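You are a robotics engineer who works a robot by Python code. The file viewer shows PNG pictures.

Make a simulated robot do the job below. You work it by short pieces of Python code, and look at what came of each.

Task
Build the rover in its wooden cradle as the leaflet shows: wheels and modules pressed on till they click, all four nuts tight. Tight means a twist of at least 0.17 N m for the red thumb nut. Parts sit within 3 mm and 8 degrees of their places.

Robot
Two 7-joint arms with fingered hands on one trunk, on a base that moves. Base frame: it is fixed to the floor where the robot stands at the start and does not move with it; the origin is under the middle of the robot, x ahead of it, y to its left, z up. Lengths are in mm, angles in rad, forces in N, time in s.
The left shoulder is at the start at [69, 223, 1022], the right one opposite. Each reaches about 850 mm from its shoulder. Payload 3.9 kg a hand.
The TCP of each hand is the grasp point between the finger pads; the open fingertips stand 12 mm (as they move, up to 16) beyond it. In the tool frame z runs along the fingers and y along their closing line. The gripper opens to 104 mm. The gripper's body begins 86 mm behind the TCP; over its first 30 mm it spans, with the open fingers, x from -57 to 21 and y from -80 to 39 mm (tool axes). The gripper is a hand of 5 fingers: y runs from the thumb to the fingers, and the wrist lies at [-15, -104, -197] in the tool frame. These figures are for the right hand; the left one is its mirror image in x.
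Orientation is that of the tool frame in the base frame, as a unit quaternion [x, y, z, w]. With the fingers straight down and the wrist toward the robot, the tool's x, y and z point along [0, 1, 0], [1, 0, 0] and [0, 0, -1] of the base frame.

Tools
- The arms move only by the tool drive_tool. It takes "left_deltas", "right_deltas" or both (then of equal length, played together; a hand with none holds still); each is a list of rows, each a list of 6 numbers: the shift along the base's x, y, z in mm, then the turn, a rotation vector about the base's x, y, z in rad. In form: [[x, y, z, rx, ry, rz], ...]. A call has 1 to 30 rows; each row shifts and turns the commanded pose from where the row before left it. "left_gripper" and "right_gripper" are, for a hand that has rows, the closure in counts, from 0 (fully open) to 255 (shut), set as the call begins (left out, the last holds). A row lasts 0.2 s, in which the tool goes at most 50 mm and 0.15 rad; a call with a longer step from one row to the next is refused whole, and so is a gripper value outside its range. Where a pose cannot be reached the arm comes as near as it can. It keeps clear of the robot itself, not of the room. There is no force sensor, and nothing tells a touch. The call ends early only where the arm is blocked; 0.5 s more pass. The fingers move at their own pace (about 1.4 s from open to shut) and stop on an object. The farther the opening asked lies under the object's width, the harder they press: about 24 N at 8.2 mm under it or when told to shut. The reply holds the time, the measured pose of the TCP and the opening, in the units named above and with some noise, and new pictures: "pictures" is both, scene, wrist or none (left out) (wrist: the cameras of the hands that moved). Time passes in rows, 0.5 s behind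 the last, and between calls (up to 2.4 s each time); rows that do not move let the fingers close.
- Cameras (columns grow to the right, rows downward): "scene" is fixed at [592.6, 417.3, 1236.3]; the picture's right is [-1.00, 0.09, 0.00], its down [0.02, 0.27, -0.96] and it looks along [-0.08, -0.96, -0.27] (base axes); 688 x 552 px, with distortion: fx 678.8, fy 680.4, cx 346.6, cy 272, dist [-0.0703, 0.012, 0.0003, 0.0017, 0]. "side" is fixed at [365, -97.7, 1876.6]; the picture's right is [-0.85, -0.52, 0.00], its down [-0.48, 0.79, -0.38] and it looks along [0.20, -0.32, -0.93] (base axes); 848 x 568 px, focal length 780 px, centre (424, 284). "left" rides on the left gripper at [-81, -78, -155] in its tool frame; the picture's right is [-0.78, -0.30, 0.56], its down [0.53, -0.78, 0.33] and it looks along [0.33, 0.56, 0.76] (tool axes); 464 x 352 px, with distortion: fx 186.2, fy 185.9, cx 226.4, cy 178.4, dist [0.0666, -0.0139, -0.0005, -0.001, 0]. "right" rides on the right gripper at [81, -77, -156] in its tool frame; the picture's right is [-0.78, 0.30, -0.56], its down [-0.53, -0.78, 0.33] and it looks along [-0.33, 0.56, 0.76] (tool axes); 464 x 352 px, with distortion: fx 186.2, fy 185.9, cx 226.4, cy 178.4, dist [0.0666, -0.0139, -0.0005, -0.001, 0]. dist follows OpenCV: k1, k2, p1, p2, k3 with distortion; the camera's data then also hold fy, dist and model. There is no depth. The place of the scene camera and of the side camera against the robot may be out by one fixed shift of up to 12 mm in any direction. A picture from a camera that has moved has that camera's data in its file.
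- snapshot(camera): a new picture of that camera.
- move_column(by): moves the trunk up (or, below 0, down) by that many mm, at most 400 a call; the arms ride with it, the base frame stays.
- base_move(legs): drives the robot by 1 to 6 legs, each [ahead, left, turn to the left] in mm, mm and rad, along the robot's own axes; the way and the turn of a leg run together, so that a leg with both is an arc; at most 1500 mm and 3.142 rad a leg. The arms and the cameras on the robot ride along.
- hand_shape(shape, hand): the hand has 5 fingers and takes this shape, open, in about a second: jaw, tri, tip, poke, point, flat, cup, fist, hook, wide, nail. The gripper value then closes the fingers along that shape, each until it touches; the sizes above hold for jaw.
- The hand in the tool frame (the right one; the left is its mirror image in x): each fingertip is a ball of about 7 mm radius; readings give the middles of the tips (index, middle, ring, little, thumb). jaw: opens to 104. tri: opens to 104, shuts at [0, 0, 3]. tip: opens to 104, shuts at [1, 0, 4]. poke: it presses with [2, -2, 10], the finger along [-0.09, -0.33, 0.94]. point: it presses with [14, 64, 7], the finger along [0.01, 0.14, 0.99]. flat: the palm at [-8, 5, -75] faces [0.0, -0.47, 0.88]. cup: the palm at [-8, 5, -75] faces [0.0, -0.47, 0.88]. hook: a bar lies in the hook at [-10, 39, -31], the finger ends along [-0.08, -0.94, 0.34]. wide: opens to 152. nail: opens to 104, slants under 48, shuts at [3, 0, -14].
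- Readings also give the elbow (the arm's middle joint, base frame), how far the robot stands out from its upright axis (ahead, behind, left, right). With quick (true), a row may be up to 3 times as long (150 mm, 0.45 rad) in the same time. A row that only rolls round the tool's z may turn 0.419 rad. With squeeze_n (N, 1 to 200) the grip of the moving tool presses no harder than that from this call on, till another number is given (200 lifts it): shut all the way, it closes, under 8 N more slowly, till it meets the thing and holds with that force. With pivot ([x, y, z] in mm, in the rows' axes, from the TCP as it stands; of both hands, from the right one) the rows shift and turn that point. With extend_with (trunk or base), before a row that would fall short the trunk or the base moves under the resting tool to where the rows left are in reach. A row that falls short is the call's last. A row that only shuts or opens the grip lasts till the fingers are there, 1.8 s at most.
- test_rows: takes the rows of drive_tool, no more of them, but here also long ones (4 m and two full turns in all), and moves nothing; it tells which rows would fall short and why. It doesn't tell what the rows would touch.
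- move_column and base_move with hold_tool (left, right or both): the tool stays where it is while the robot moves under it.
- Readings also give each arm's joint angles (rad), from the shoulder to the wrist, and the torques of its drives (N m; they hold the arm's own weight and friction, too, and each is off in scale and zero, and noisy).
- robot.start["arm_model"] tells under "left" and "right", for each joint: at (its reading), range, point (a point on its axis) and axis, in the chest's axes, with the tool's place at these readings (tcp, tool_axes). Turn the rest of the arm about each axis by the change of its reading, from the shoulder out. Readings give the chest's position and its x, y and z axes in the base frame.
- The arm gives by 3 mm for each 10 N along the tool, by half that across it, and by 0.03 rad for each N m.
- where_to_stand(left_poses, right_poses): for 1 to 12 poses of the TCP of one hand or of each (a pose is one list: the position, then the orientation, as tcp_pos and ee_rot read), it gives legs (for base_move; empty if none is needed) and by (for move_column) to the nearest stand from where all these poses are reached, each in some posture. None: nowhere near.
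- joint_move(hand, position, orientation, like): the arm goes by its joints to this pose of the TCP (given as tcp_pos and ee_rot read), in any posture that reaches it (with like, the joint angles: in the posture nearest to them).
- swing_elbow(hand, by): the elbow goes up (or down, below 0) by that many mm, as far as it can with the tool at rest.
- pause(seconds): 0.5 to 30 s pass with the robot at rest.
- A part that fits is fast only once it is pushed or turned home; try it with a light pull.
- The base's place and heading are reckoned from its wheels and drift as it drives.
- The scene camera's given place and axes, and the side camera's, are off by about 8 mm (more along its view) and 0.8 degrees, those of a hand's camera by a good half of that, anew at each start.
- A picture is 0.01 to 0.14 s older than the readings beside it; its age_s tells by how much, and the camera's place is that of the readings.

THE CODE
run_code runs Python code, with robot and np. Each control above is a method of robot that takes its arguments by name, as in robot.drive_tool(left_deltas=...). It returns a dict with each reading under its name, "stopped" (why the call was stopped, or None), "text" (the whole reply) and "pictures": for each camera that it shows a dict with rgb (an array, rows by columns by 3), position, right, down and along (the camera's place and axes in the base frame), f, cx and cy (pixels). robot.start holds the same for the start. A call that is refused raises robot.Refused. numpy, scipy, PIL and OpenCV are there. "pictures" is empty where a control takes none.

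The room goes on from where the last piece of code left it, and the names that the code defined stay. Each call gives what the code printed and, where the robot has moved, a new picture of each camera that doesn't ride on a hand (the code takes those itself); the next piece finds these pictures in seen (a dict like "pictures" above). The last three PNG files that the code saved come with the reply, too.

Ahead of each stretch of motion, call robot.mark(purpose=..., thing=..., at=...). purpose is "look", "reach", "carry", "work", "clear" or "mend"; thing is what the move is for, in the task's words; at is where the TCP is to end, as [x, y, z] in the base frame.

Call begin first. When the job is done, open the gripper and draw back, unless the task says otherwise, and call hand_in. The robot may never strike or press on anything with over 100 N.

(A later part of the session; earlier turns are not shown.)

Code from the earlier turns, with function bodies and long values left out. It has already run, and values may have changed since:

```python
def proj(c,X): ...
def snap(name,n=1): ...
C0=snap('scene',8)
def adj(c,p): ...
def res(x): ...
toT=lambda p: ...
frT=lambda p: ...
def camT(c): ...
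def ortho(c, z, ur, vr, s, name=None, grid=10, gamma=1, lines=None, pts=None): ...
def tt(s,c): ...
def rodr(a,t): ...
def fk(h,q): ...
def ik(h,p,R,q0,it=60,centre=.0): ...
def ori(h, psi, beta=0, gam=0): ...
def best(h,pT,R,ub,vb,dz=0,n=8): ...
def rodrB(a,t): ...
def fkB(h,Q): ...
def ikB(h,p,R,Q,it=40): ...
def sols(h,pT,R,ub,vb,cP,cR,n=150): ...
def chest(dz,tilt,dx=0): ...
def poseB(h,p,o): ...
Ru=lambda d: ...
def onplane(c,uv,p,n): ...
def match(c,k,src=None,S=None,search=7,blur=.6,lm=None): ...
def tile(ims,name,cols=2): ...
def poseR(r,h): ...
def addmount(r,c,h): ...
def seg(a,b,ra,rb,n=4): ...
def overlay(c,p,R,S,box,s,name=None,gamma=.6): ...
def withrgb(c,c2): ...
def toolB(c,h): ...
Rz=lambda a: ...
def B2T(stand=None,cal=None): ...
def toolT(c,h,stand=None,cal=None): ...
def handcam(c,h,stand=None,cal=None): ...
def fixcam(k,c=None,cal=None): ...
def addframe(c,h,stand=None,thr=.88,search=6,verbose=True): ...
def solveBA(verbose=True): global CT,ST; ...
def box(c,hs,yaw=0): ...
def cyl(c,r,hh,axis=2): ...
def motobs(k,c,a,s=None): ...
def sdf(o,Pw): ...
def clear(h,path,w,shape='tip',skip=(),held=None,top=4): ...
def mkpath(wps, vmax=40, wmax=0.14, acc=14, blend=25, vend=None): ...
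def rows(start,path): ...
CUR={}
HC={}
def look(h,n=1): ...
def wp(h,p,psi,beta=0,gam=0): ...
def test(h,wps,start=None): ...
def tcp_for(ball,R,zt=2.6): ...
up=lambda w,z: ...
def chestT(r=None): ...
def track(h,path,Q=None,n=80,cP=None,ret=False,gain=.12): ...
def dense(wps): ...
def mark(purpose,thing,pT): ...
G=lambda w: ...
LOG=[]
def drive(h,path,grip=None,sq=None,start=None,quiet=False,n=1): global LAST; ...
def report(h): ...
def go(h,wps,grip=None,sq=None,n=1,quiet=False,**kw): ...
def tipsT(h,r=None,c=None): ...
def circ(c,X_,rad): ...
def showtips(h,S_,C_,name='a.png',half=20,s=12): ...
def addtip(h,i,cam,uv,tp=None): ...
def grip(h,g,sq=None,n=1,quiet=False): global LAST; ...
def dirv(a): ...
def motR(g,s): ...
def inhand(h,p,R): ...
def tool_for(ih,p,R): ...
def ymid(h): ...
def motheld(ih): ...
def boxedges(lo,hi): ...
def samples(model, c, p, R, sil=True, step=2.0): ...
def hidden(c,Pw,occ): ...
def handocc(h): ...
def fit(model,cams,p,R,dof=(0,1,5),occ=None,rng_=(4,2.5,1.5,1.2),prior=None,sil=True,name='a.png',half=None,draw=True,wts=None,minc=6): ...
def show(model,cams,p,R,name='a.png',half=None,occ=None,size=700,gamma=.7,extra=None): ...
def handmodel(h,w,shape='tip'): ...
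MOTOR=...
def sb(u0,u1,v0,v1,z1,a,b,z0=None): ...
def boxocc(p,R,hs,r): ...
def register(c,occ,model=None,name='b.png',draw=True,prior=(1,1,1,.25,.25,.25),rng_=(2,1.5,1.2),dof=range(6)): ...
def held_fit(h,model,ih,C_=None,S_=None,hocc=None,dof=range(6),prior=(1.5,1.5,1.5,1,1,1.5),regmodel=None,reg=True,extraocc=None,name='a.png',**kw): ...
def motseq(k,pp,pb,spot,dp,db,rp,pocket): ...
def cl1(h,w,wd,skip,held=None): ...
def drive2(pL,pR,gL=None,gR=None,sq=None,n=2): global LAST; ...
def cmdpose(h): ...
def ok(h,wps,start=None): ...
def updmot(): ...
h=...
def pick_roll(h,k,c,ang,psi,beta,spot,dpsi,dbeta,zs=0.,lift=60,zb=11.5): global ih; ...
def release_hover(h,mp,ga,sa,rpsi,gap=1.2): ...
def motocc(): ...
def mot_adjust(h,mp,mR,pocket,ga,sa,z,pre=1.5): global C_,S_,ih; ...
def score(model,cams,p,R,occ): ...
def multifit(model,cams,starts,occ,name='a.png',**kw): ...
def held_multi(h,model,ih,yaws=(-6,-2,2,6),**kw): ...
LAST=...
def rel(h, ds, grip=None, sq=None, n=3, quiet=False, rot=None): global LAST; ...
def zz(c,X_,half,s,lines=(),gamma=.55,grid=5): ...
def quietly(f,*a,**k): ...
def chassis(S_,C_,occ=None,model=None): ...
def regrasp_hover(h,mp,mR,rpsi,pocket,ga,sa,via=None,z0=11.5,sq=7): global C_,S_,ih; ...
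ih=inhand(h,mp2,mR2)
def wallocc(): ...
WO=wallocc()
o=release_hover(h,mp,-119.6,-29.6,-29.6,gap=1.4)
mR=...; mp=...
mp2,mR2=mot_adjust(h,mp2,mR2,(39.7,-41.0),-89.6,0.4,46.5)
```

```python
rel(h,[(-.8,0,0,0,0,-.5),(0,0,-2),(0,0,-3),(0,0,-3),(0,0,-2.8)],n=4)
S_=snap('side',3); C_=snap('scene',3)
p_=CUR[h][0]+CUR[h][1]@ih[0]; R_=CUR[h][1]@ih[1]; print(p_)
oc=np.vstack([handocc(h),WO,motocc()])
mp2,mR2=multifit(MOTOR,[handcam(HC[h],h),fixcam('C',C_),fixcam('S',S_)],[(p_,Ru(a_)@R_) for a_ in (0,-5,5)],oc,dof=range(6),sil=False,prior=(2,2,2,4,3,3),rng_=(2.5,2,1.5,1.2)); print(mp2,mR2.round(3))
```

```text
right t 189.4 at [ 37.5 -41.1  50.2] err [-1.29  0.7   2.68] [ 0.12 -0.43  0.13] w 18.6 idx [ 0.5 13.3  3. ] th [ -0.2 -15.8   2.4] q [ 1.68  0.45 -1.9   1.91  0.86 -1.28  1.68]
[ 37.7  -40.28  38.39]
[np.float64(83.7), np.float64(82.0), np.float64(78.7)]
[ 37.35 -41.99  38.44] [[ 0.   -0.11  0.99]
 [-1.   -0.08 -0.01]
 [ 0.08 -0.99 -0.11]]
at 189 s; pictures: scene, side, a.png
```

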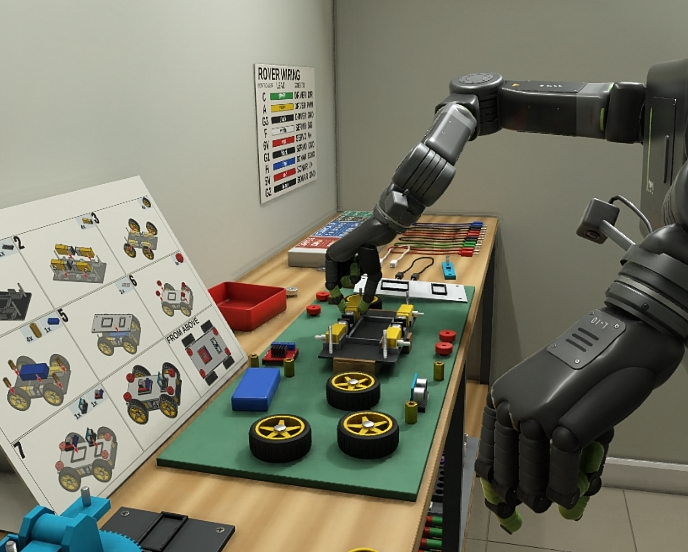

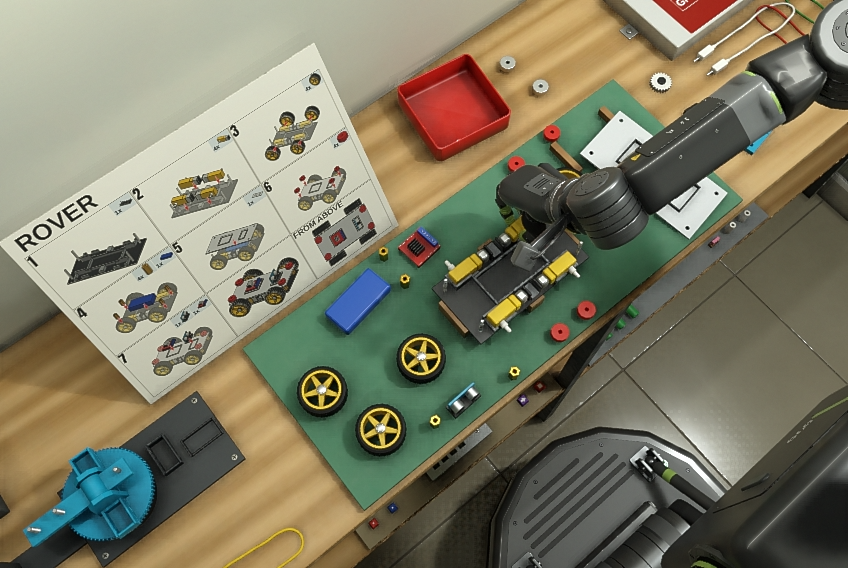

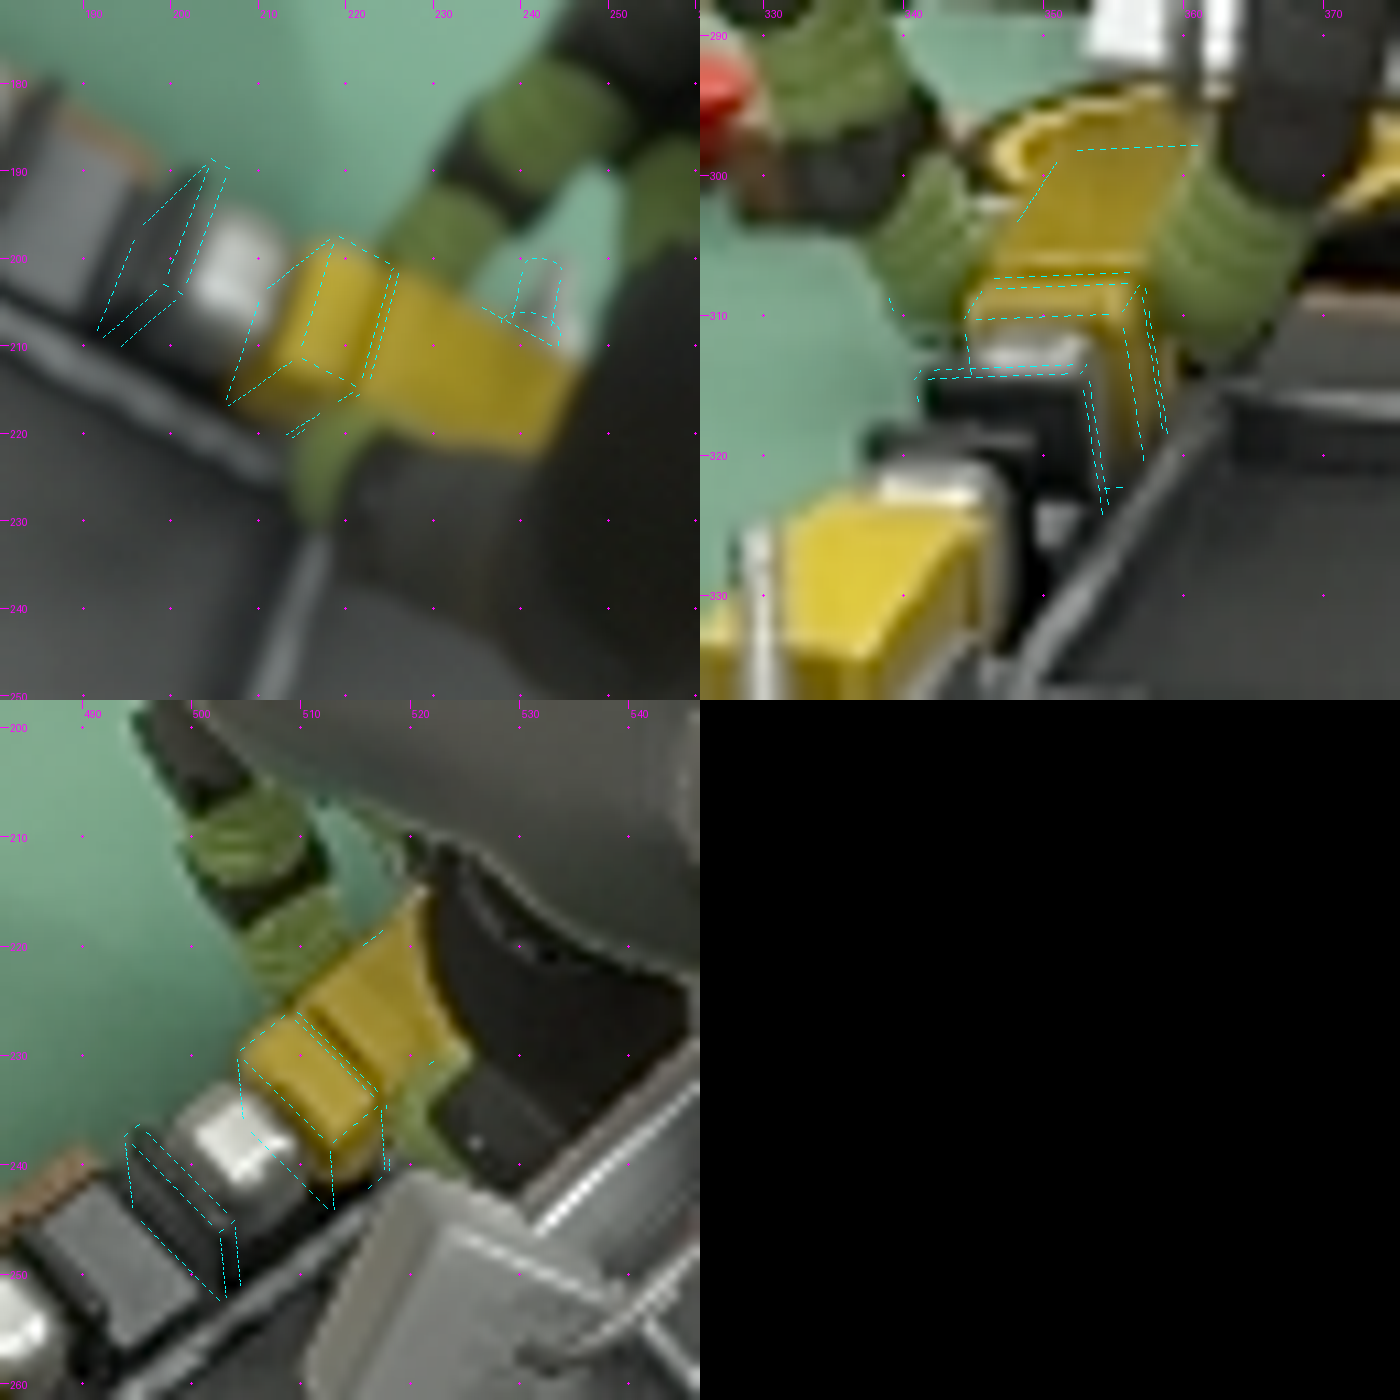

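```python
mark('work','motor',CUR[h][0]+[1,2.5,-3])
rel(h,[(0,1.2,3),(.2,1.7,.3),(0,0,0),(0,0,-2.5),(0,0,-2.5),(0,-.6,-1.5)],n=4)
S_=snap('side',3); C_=snap('scene',3)
p_=CUR[h][0]+CUR[h][1]@ih[0]; R_=CUR[h][1]@ih[1]; print(p_)
oc=np.vstack([handocc(h),WO,motocc()])
mp2,mR2=multifit(MOTOR,[handcam(HC[h],h),fixcam('C',C_),fixcam('S',S_)],[(p_,Ru(a_)@R_) for a_ in (0,-4,-8)],oc,dof=range(6),sil=False,prior=(2,2,2,4,3,3),rng_=(2.5,2,1.5,1.2)); print(mp2,mR2.round(3))
```

```text
right t 190.9 at [ 39.3 -37.9  47.8] err [0.3  1.57 3.52] [ 0.1  -0.51  0.16] w 17.9 idx [ 0.5 13.3  3. ] th [  0.5 -15.4   1.8] q [ 1.67  0.44 -1.9   1.9   0.86 -1.28  1.69]
[ 39.51 -37.11  36.02]
[np.float64(87.8), np.float64(84.5), np.float64(81.4)]
[ 39.03 -39.24  38.68] [[ 0.02 -0.01  1.  ]
 [-0.99 -0.11  0.02]
 [ 0.11 -0.99 -0.01]]
at 191 s; pictures: scene, side, a.png
```

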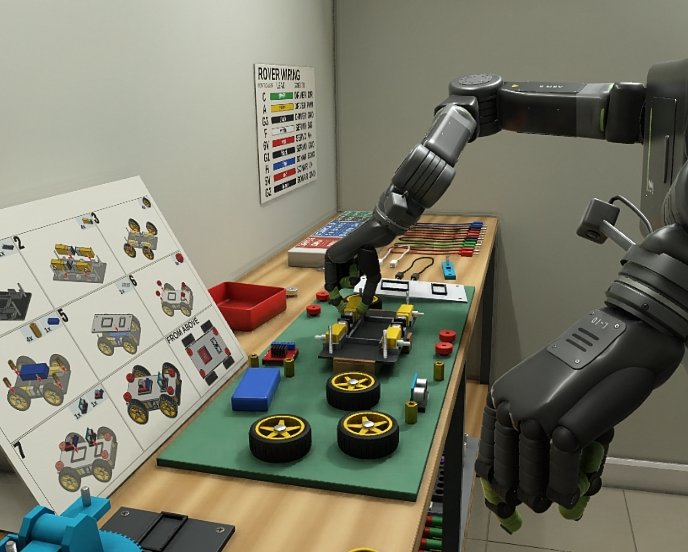

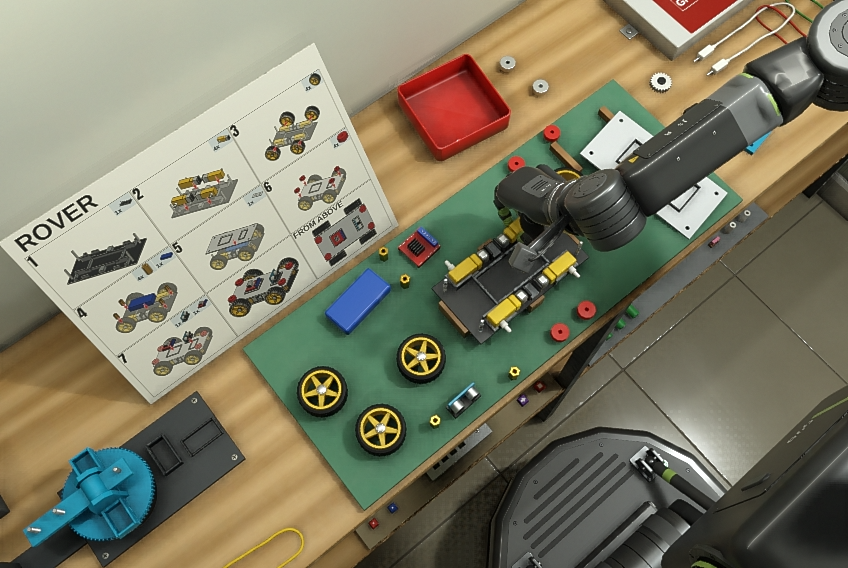

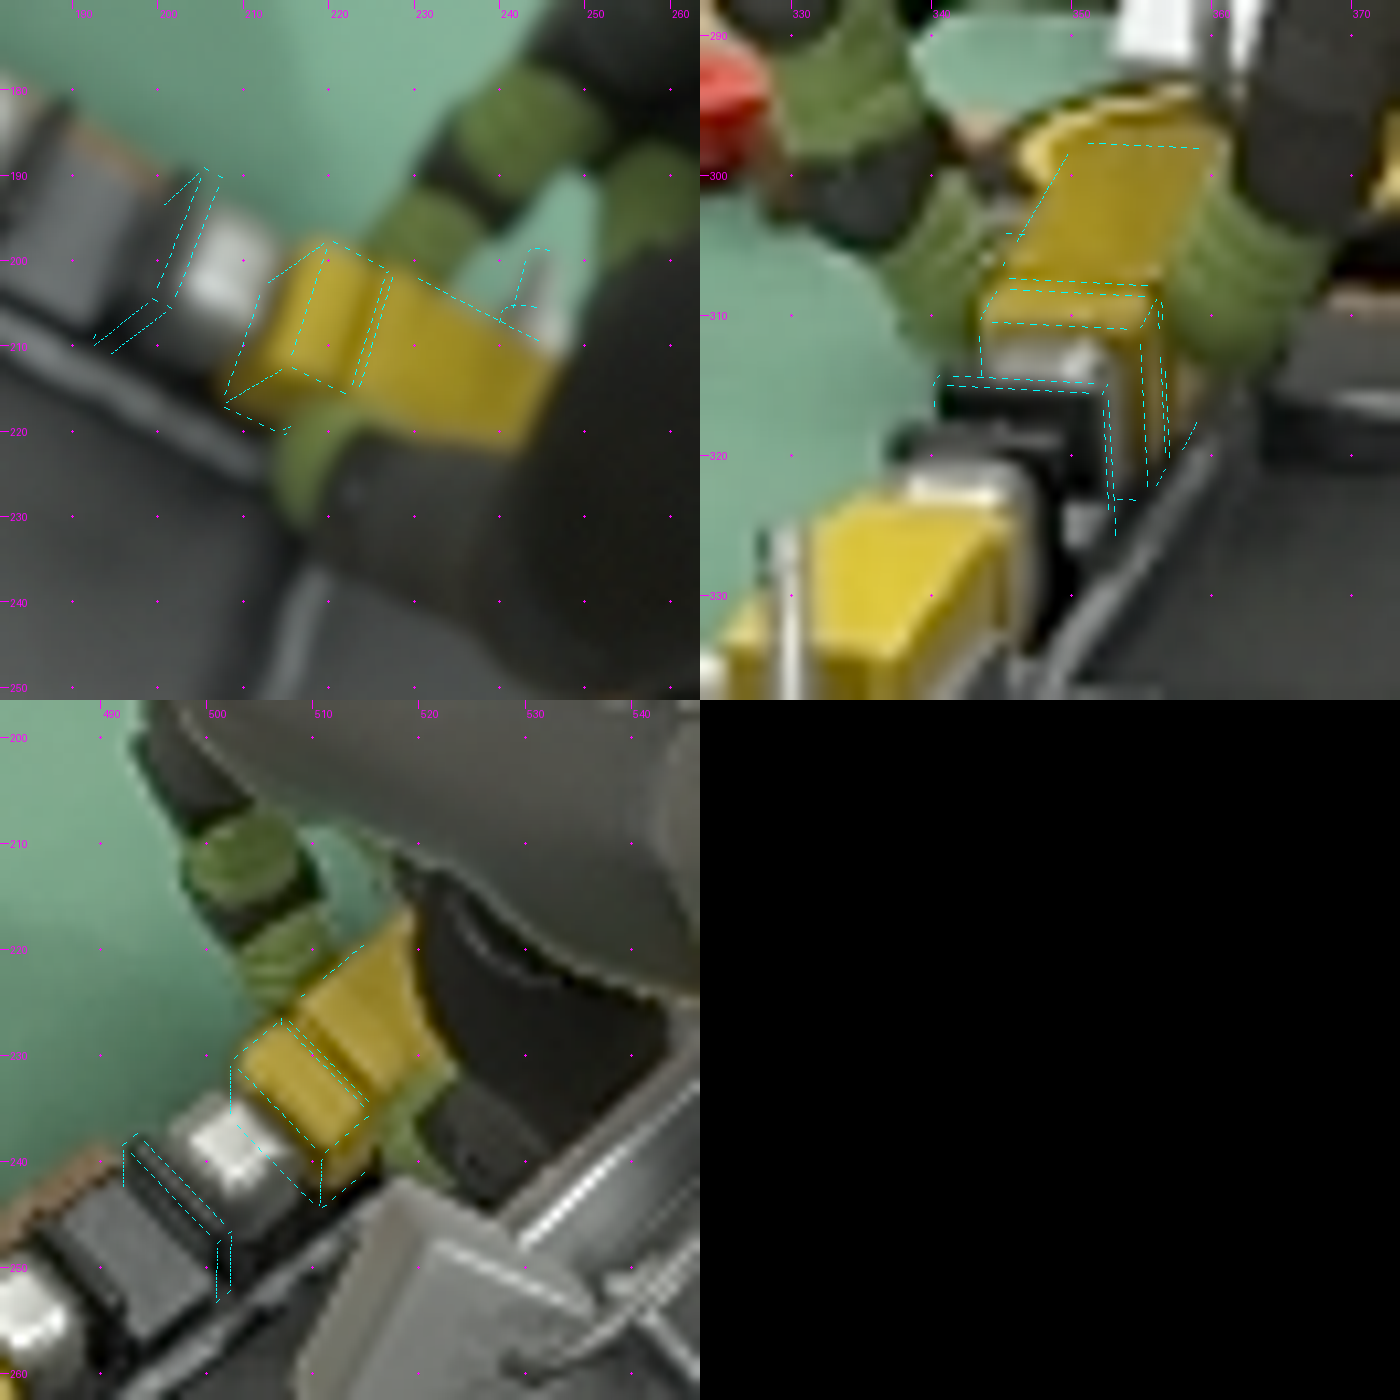

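```python
S_=snap('side',8); C_=snap('scene',8); look(h,8)
CHP=chassis(S_,C_,np.vstack([handocc(h),boxocc(mp2,mR2,(33,11,9),9)]))
cC=fixcam('C',C_); cS=fixcam('S',S_); cH=handcam(HC[h],h)
L=[np.array([[30,-72.4,46.7],[48.4,-72.4,46.7]]),np.array([[30,-70,55.3],[48.4,-70,55.3]]),np.array([[30,-7.5,46.7],[48.4,-7.5,46.7]])]
print([proj(cC,l).round(1) for l in L])
blk=[np.array([[29.4,-6.6,33.4],[49.2,-6.6,33.4],[49.2,6.6,33.4],[29.4,6.6,33.4],[29.4,-6.6,33.4]])]
tile([zz(cC,(39,-40,48),22,16,L),zz(cC,(39,-40,48),22,16,grid=0),zz(cS,(39,-10,38),22,16,blk+L),zz(cH,(39,-15,38),27,13,blk+L)],'a.png')
```

```text
chassis [-0.33 -0.32  0.  ] 0.42 base [-0.27 -0.04  0.  ]
[array([[362.5, 301.8],
       [351. , 301.1]]), array([[362.1, 296.9],
       [350.5, 296.2]]), array([[352.1, 315.1],
       [340. , 314.2]])]
at 191 s; pictures: a.png
```

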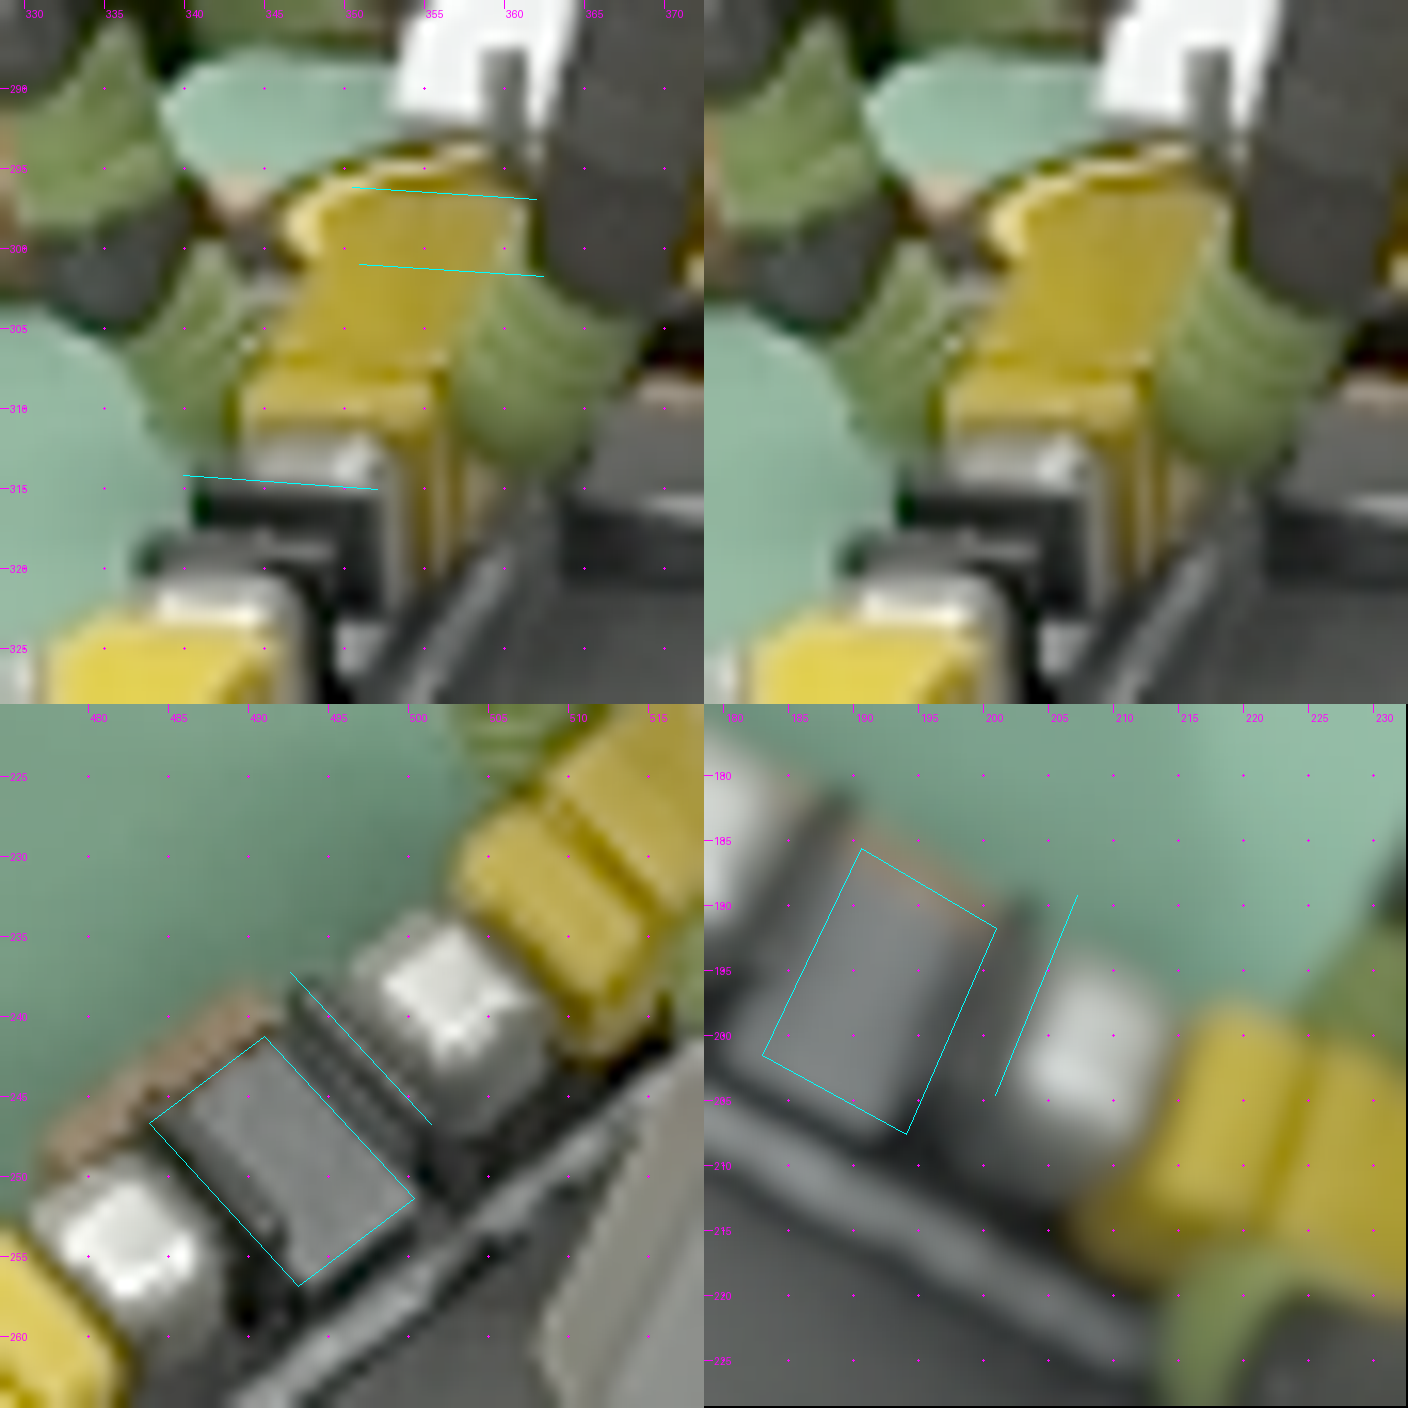

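```python
tile([zz(fixcam('C',C0),(39,-40,48),22,16,L),zz(cC,(39,-40,48),22,16,grid=0,gamma=1),zz(cS,(39,-45,45),25,14,grid=0),zz(cH,(39,-45,45),25,14,grid=0)],'a.png')
print({k:v for k,v in LAST.items() if 'torq' in k})
for l in LOG[-6:]: print(np.array(l[3]['right_joint torques'] if 'right_joint torques' in l[3] else 0), l[2][0].round(1))
```

```text
{'left_joint torques': [-2.38, -4.65, 6.97, 0.76, -0.52, -0.6, -0.18], 'right_joint torques': [10.44, 0.06, 4.15, -0.05, -0.27, 0.05, -0.07]}
[10.32  0.92  4.49  1.49 -0.6  -0.41 -0.07] [ -83.2 -161.5   57.1]
[10.93  1.08  4.47  1.71 -0.6  -0.37 -0.12] [ -84.1 -164.1   22.9]
[14.23  1.28  5.98  0.37 -0.75 -0.17 -0.01] [ 40.7 -41.7  64.2]
[13.31  1.1   5.77 -0.2  -0.73 -0.07 -0.09] [ 40.1 -41.4  58.8]
[11.12  0.85  4.55  0.76 -0.27 -0.08 -0.05] [ 37.5 -41.1  50.2]
[10.44  0.06  4.15 -0.05 -0.27  0.05 -0.07] [ 39.3 -37.9  47.8]
at 191 s; pictures: a.png
```

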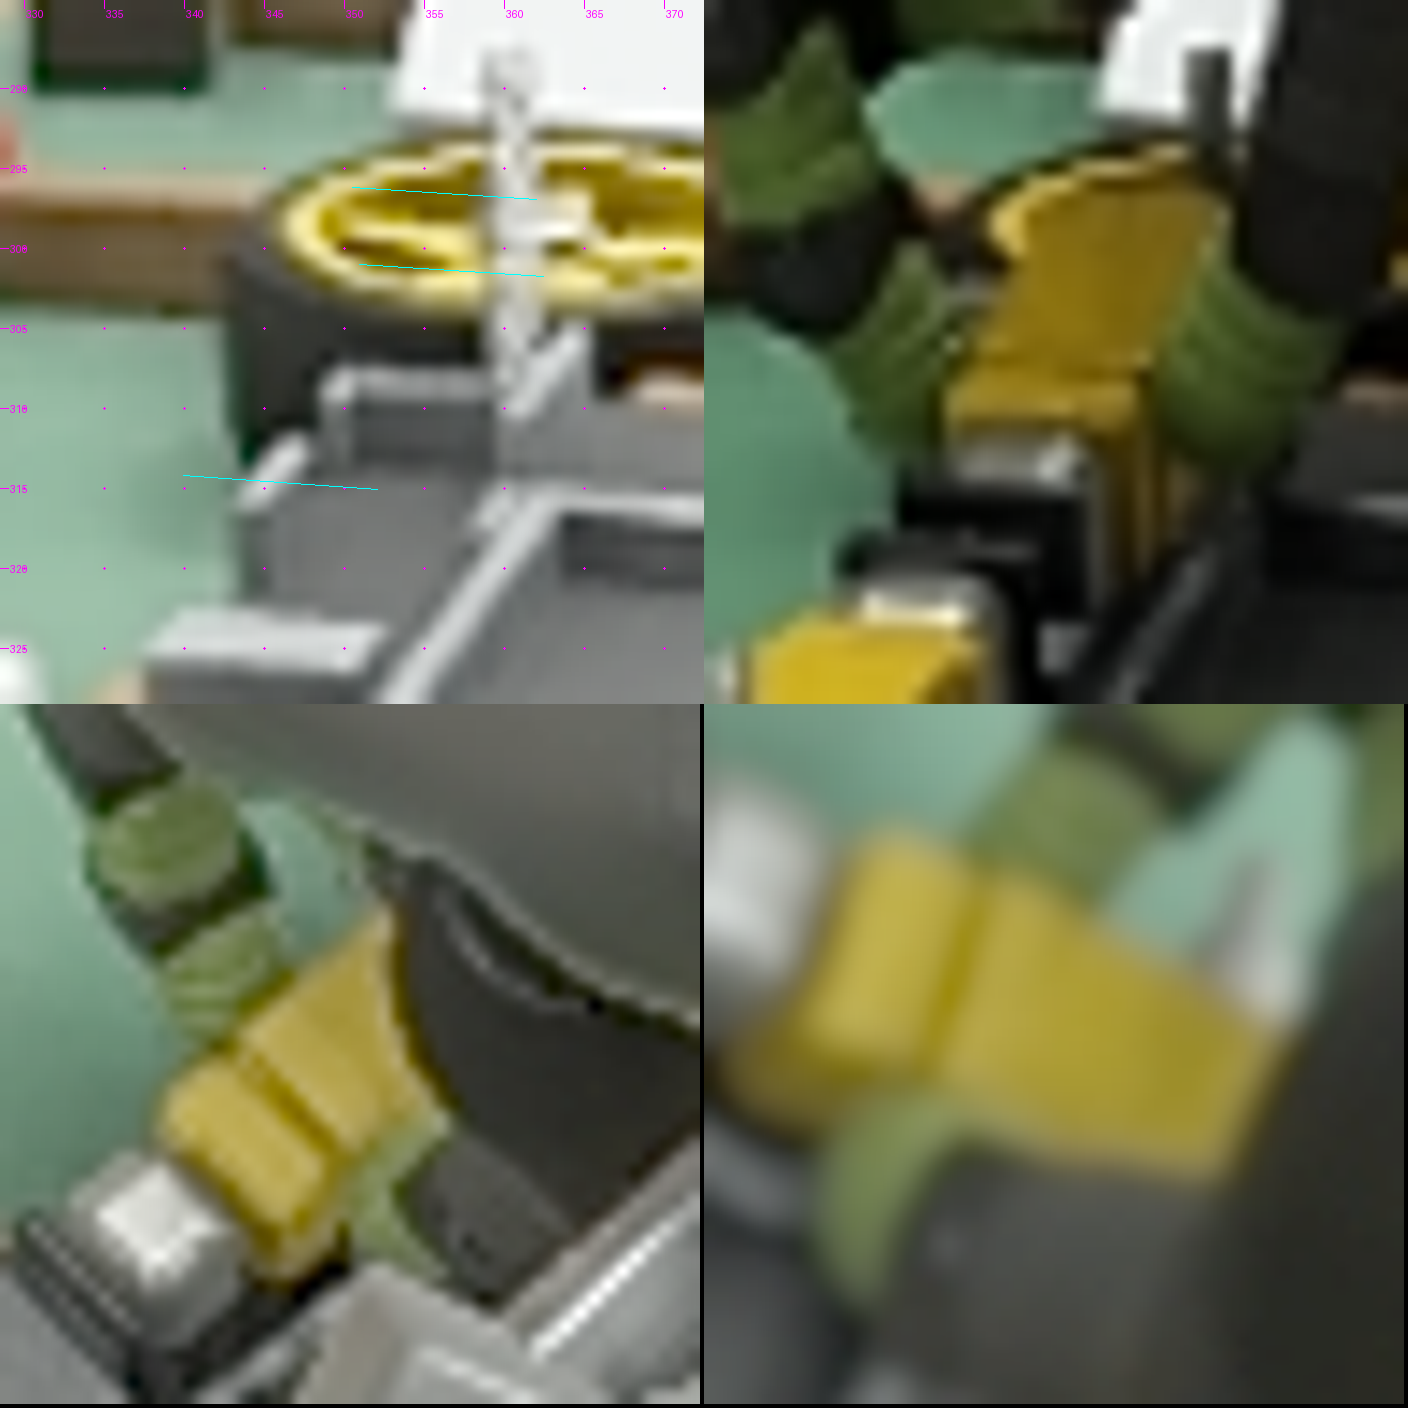

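```python
rel(h,[(-.4,.6,2.5,0,0,-1.5),(-.4,0,0,0,0,-1.7),(0,0,-2),(0,-.5,-1.5,2,0,0)],n=4)
S_=snap('side',4); C_=snap('scene',4)
cC=fixcam('C',C_); cS=fixcam('S',S_); cH=handcam(HC[h],h)
tile([zz(cC,(39,-40,48),22,16,L),zz(cC,(39,-40,48),22,16,grid=0,gamma=1),zz(cS,(39,-35,45),28,12.5,grid=0),zz(cH,(39,-35,45),32,11,grid=0)],'a.png')
```

```text
right t 192.0 at [ 39.9 -40.1  46.5] err [ 1.73 -0.64  3.14] [ 0.04 -0.36  0.16] w 17.4 idx [ 0.5 13.3  3. ] th [  0.3 -16.1   2.1] q [ 1.65  0.45 -1.88  1.9   0.85 -1.29  1.74]
at 192 s; pictures: scene, side, a.png
```

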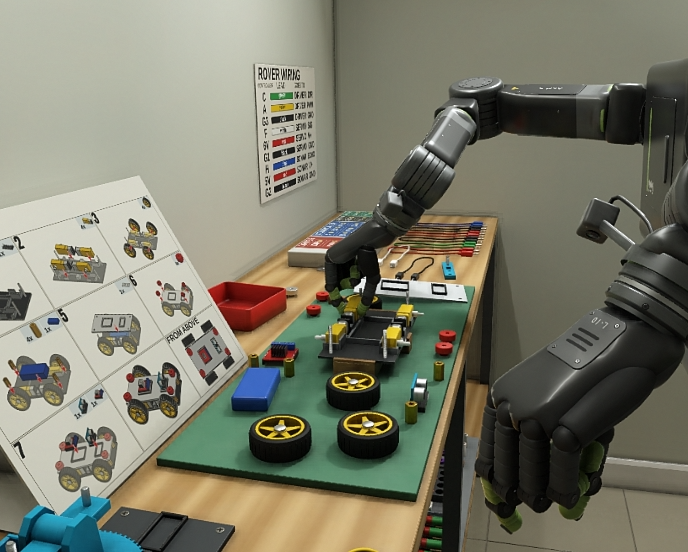

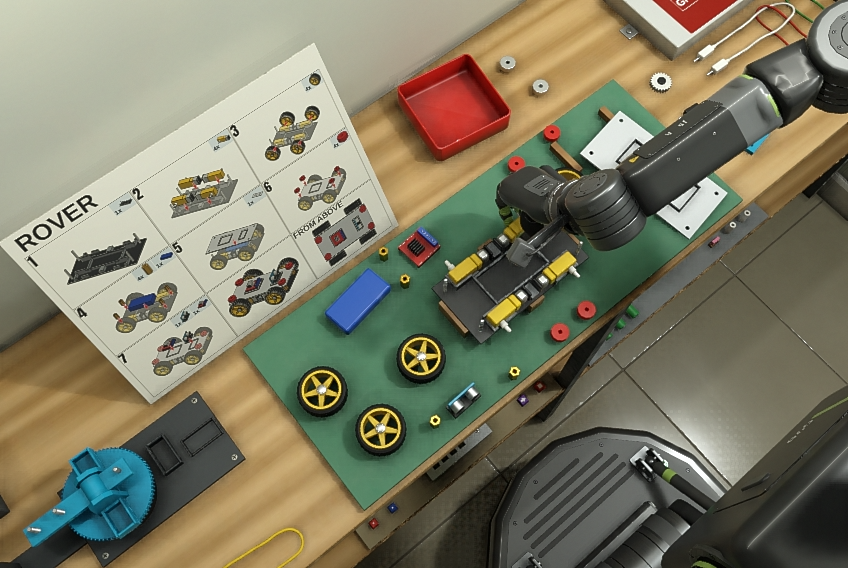

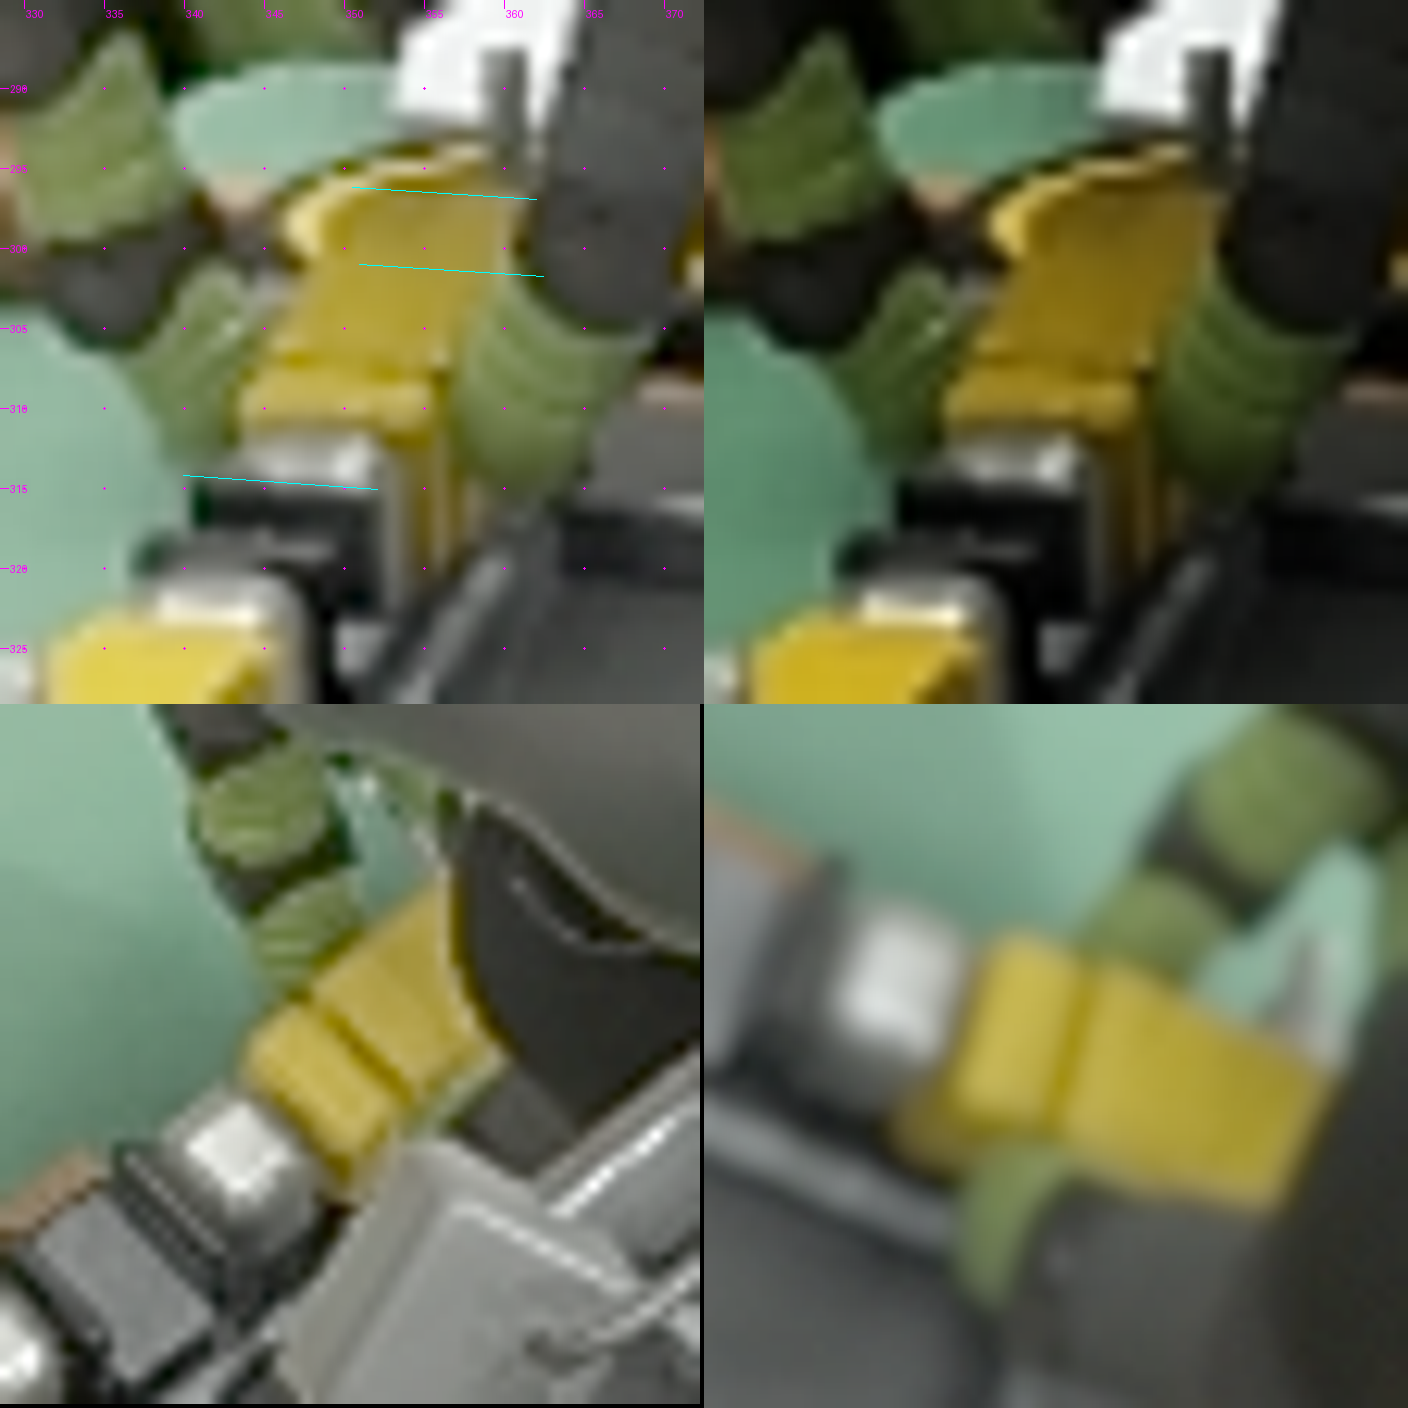

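```python
rel(h,[(.3,0,3),(.3,0,2.5)],n=4)
S_=snap('side',4); C_=snap('scene',4)
cC=fixcam('C',C_); cS=fixcam('S',S_); cH=handcam(HC[h],h)
oc=np.vstack([handocc(h),WO,motocc()])
mp2,mR2=multifit(MOTOR,[cH,cC,cS],[(np.array([39.2,-39.5,41.]),Rz(np.radians(y_))@Ru(-7.5)@motR(dirv(-90),dirv(0))) for y_ in (-3,0,3)],oc,dof=range(6),sil=False,prior=(2,2,2,4,3,3),rng_=(2.5,2,1.5,1.2),name='b.png'); print(mp2,mR2.round(3))
tile([zz(cC,(39,-40,48),22,16,L),zz(cC,(39,-40,48),22,16,grid=0,gamma=1),zz(cS,(39,-35,45),28,12.5,grid=0),zz(cH,(39,-35,45),32,11,grid=0)],'a.png')
```

```text
right t 192.8 at [ 38.8 -41.7  45.9] err [ 0.04 -2.24 -2.88] [-0.2  -0.06  0.19] w 16.5 idx [ 0.3 14.2  4.5] th [  1.3 -15.1   1.8] q [ 1.66  0.45 -1.88  1.9   0.86 -1.3   1.74]
[np.float64(90.1), np.float64(90.0), np.float64(90.0)]
[ 38.6  -39.73  40.83] [[-0.03  0.02  1.  ]
 [-0.99 -0.16 -0.02]
 [ 0.16 -0.99  0.03]]
at 193 s; pictures: scene, side, b.png, a.png
```

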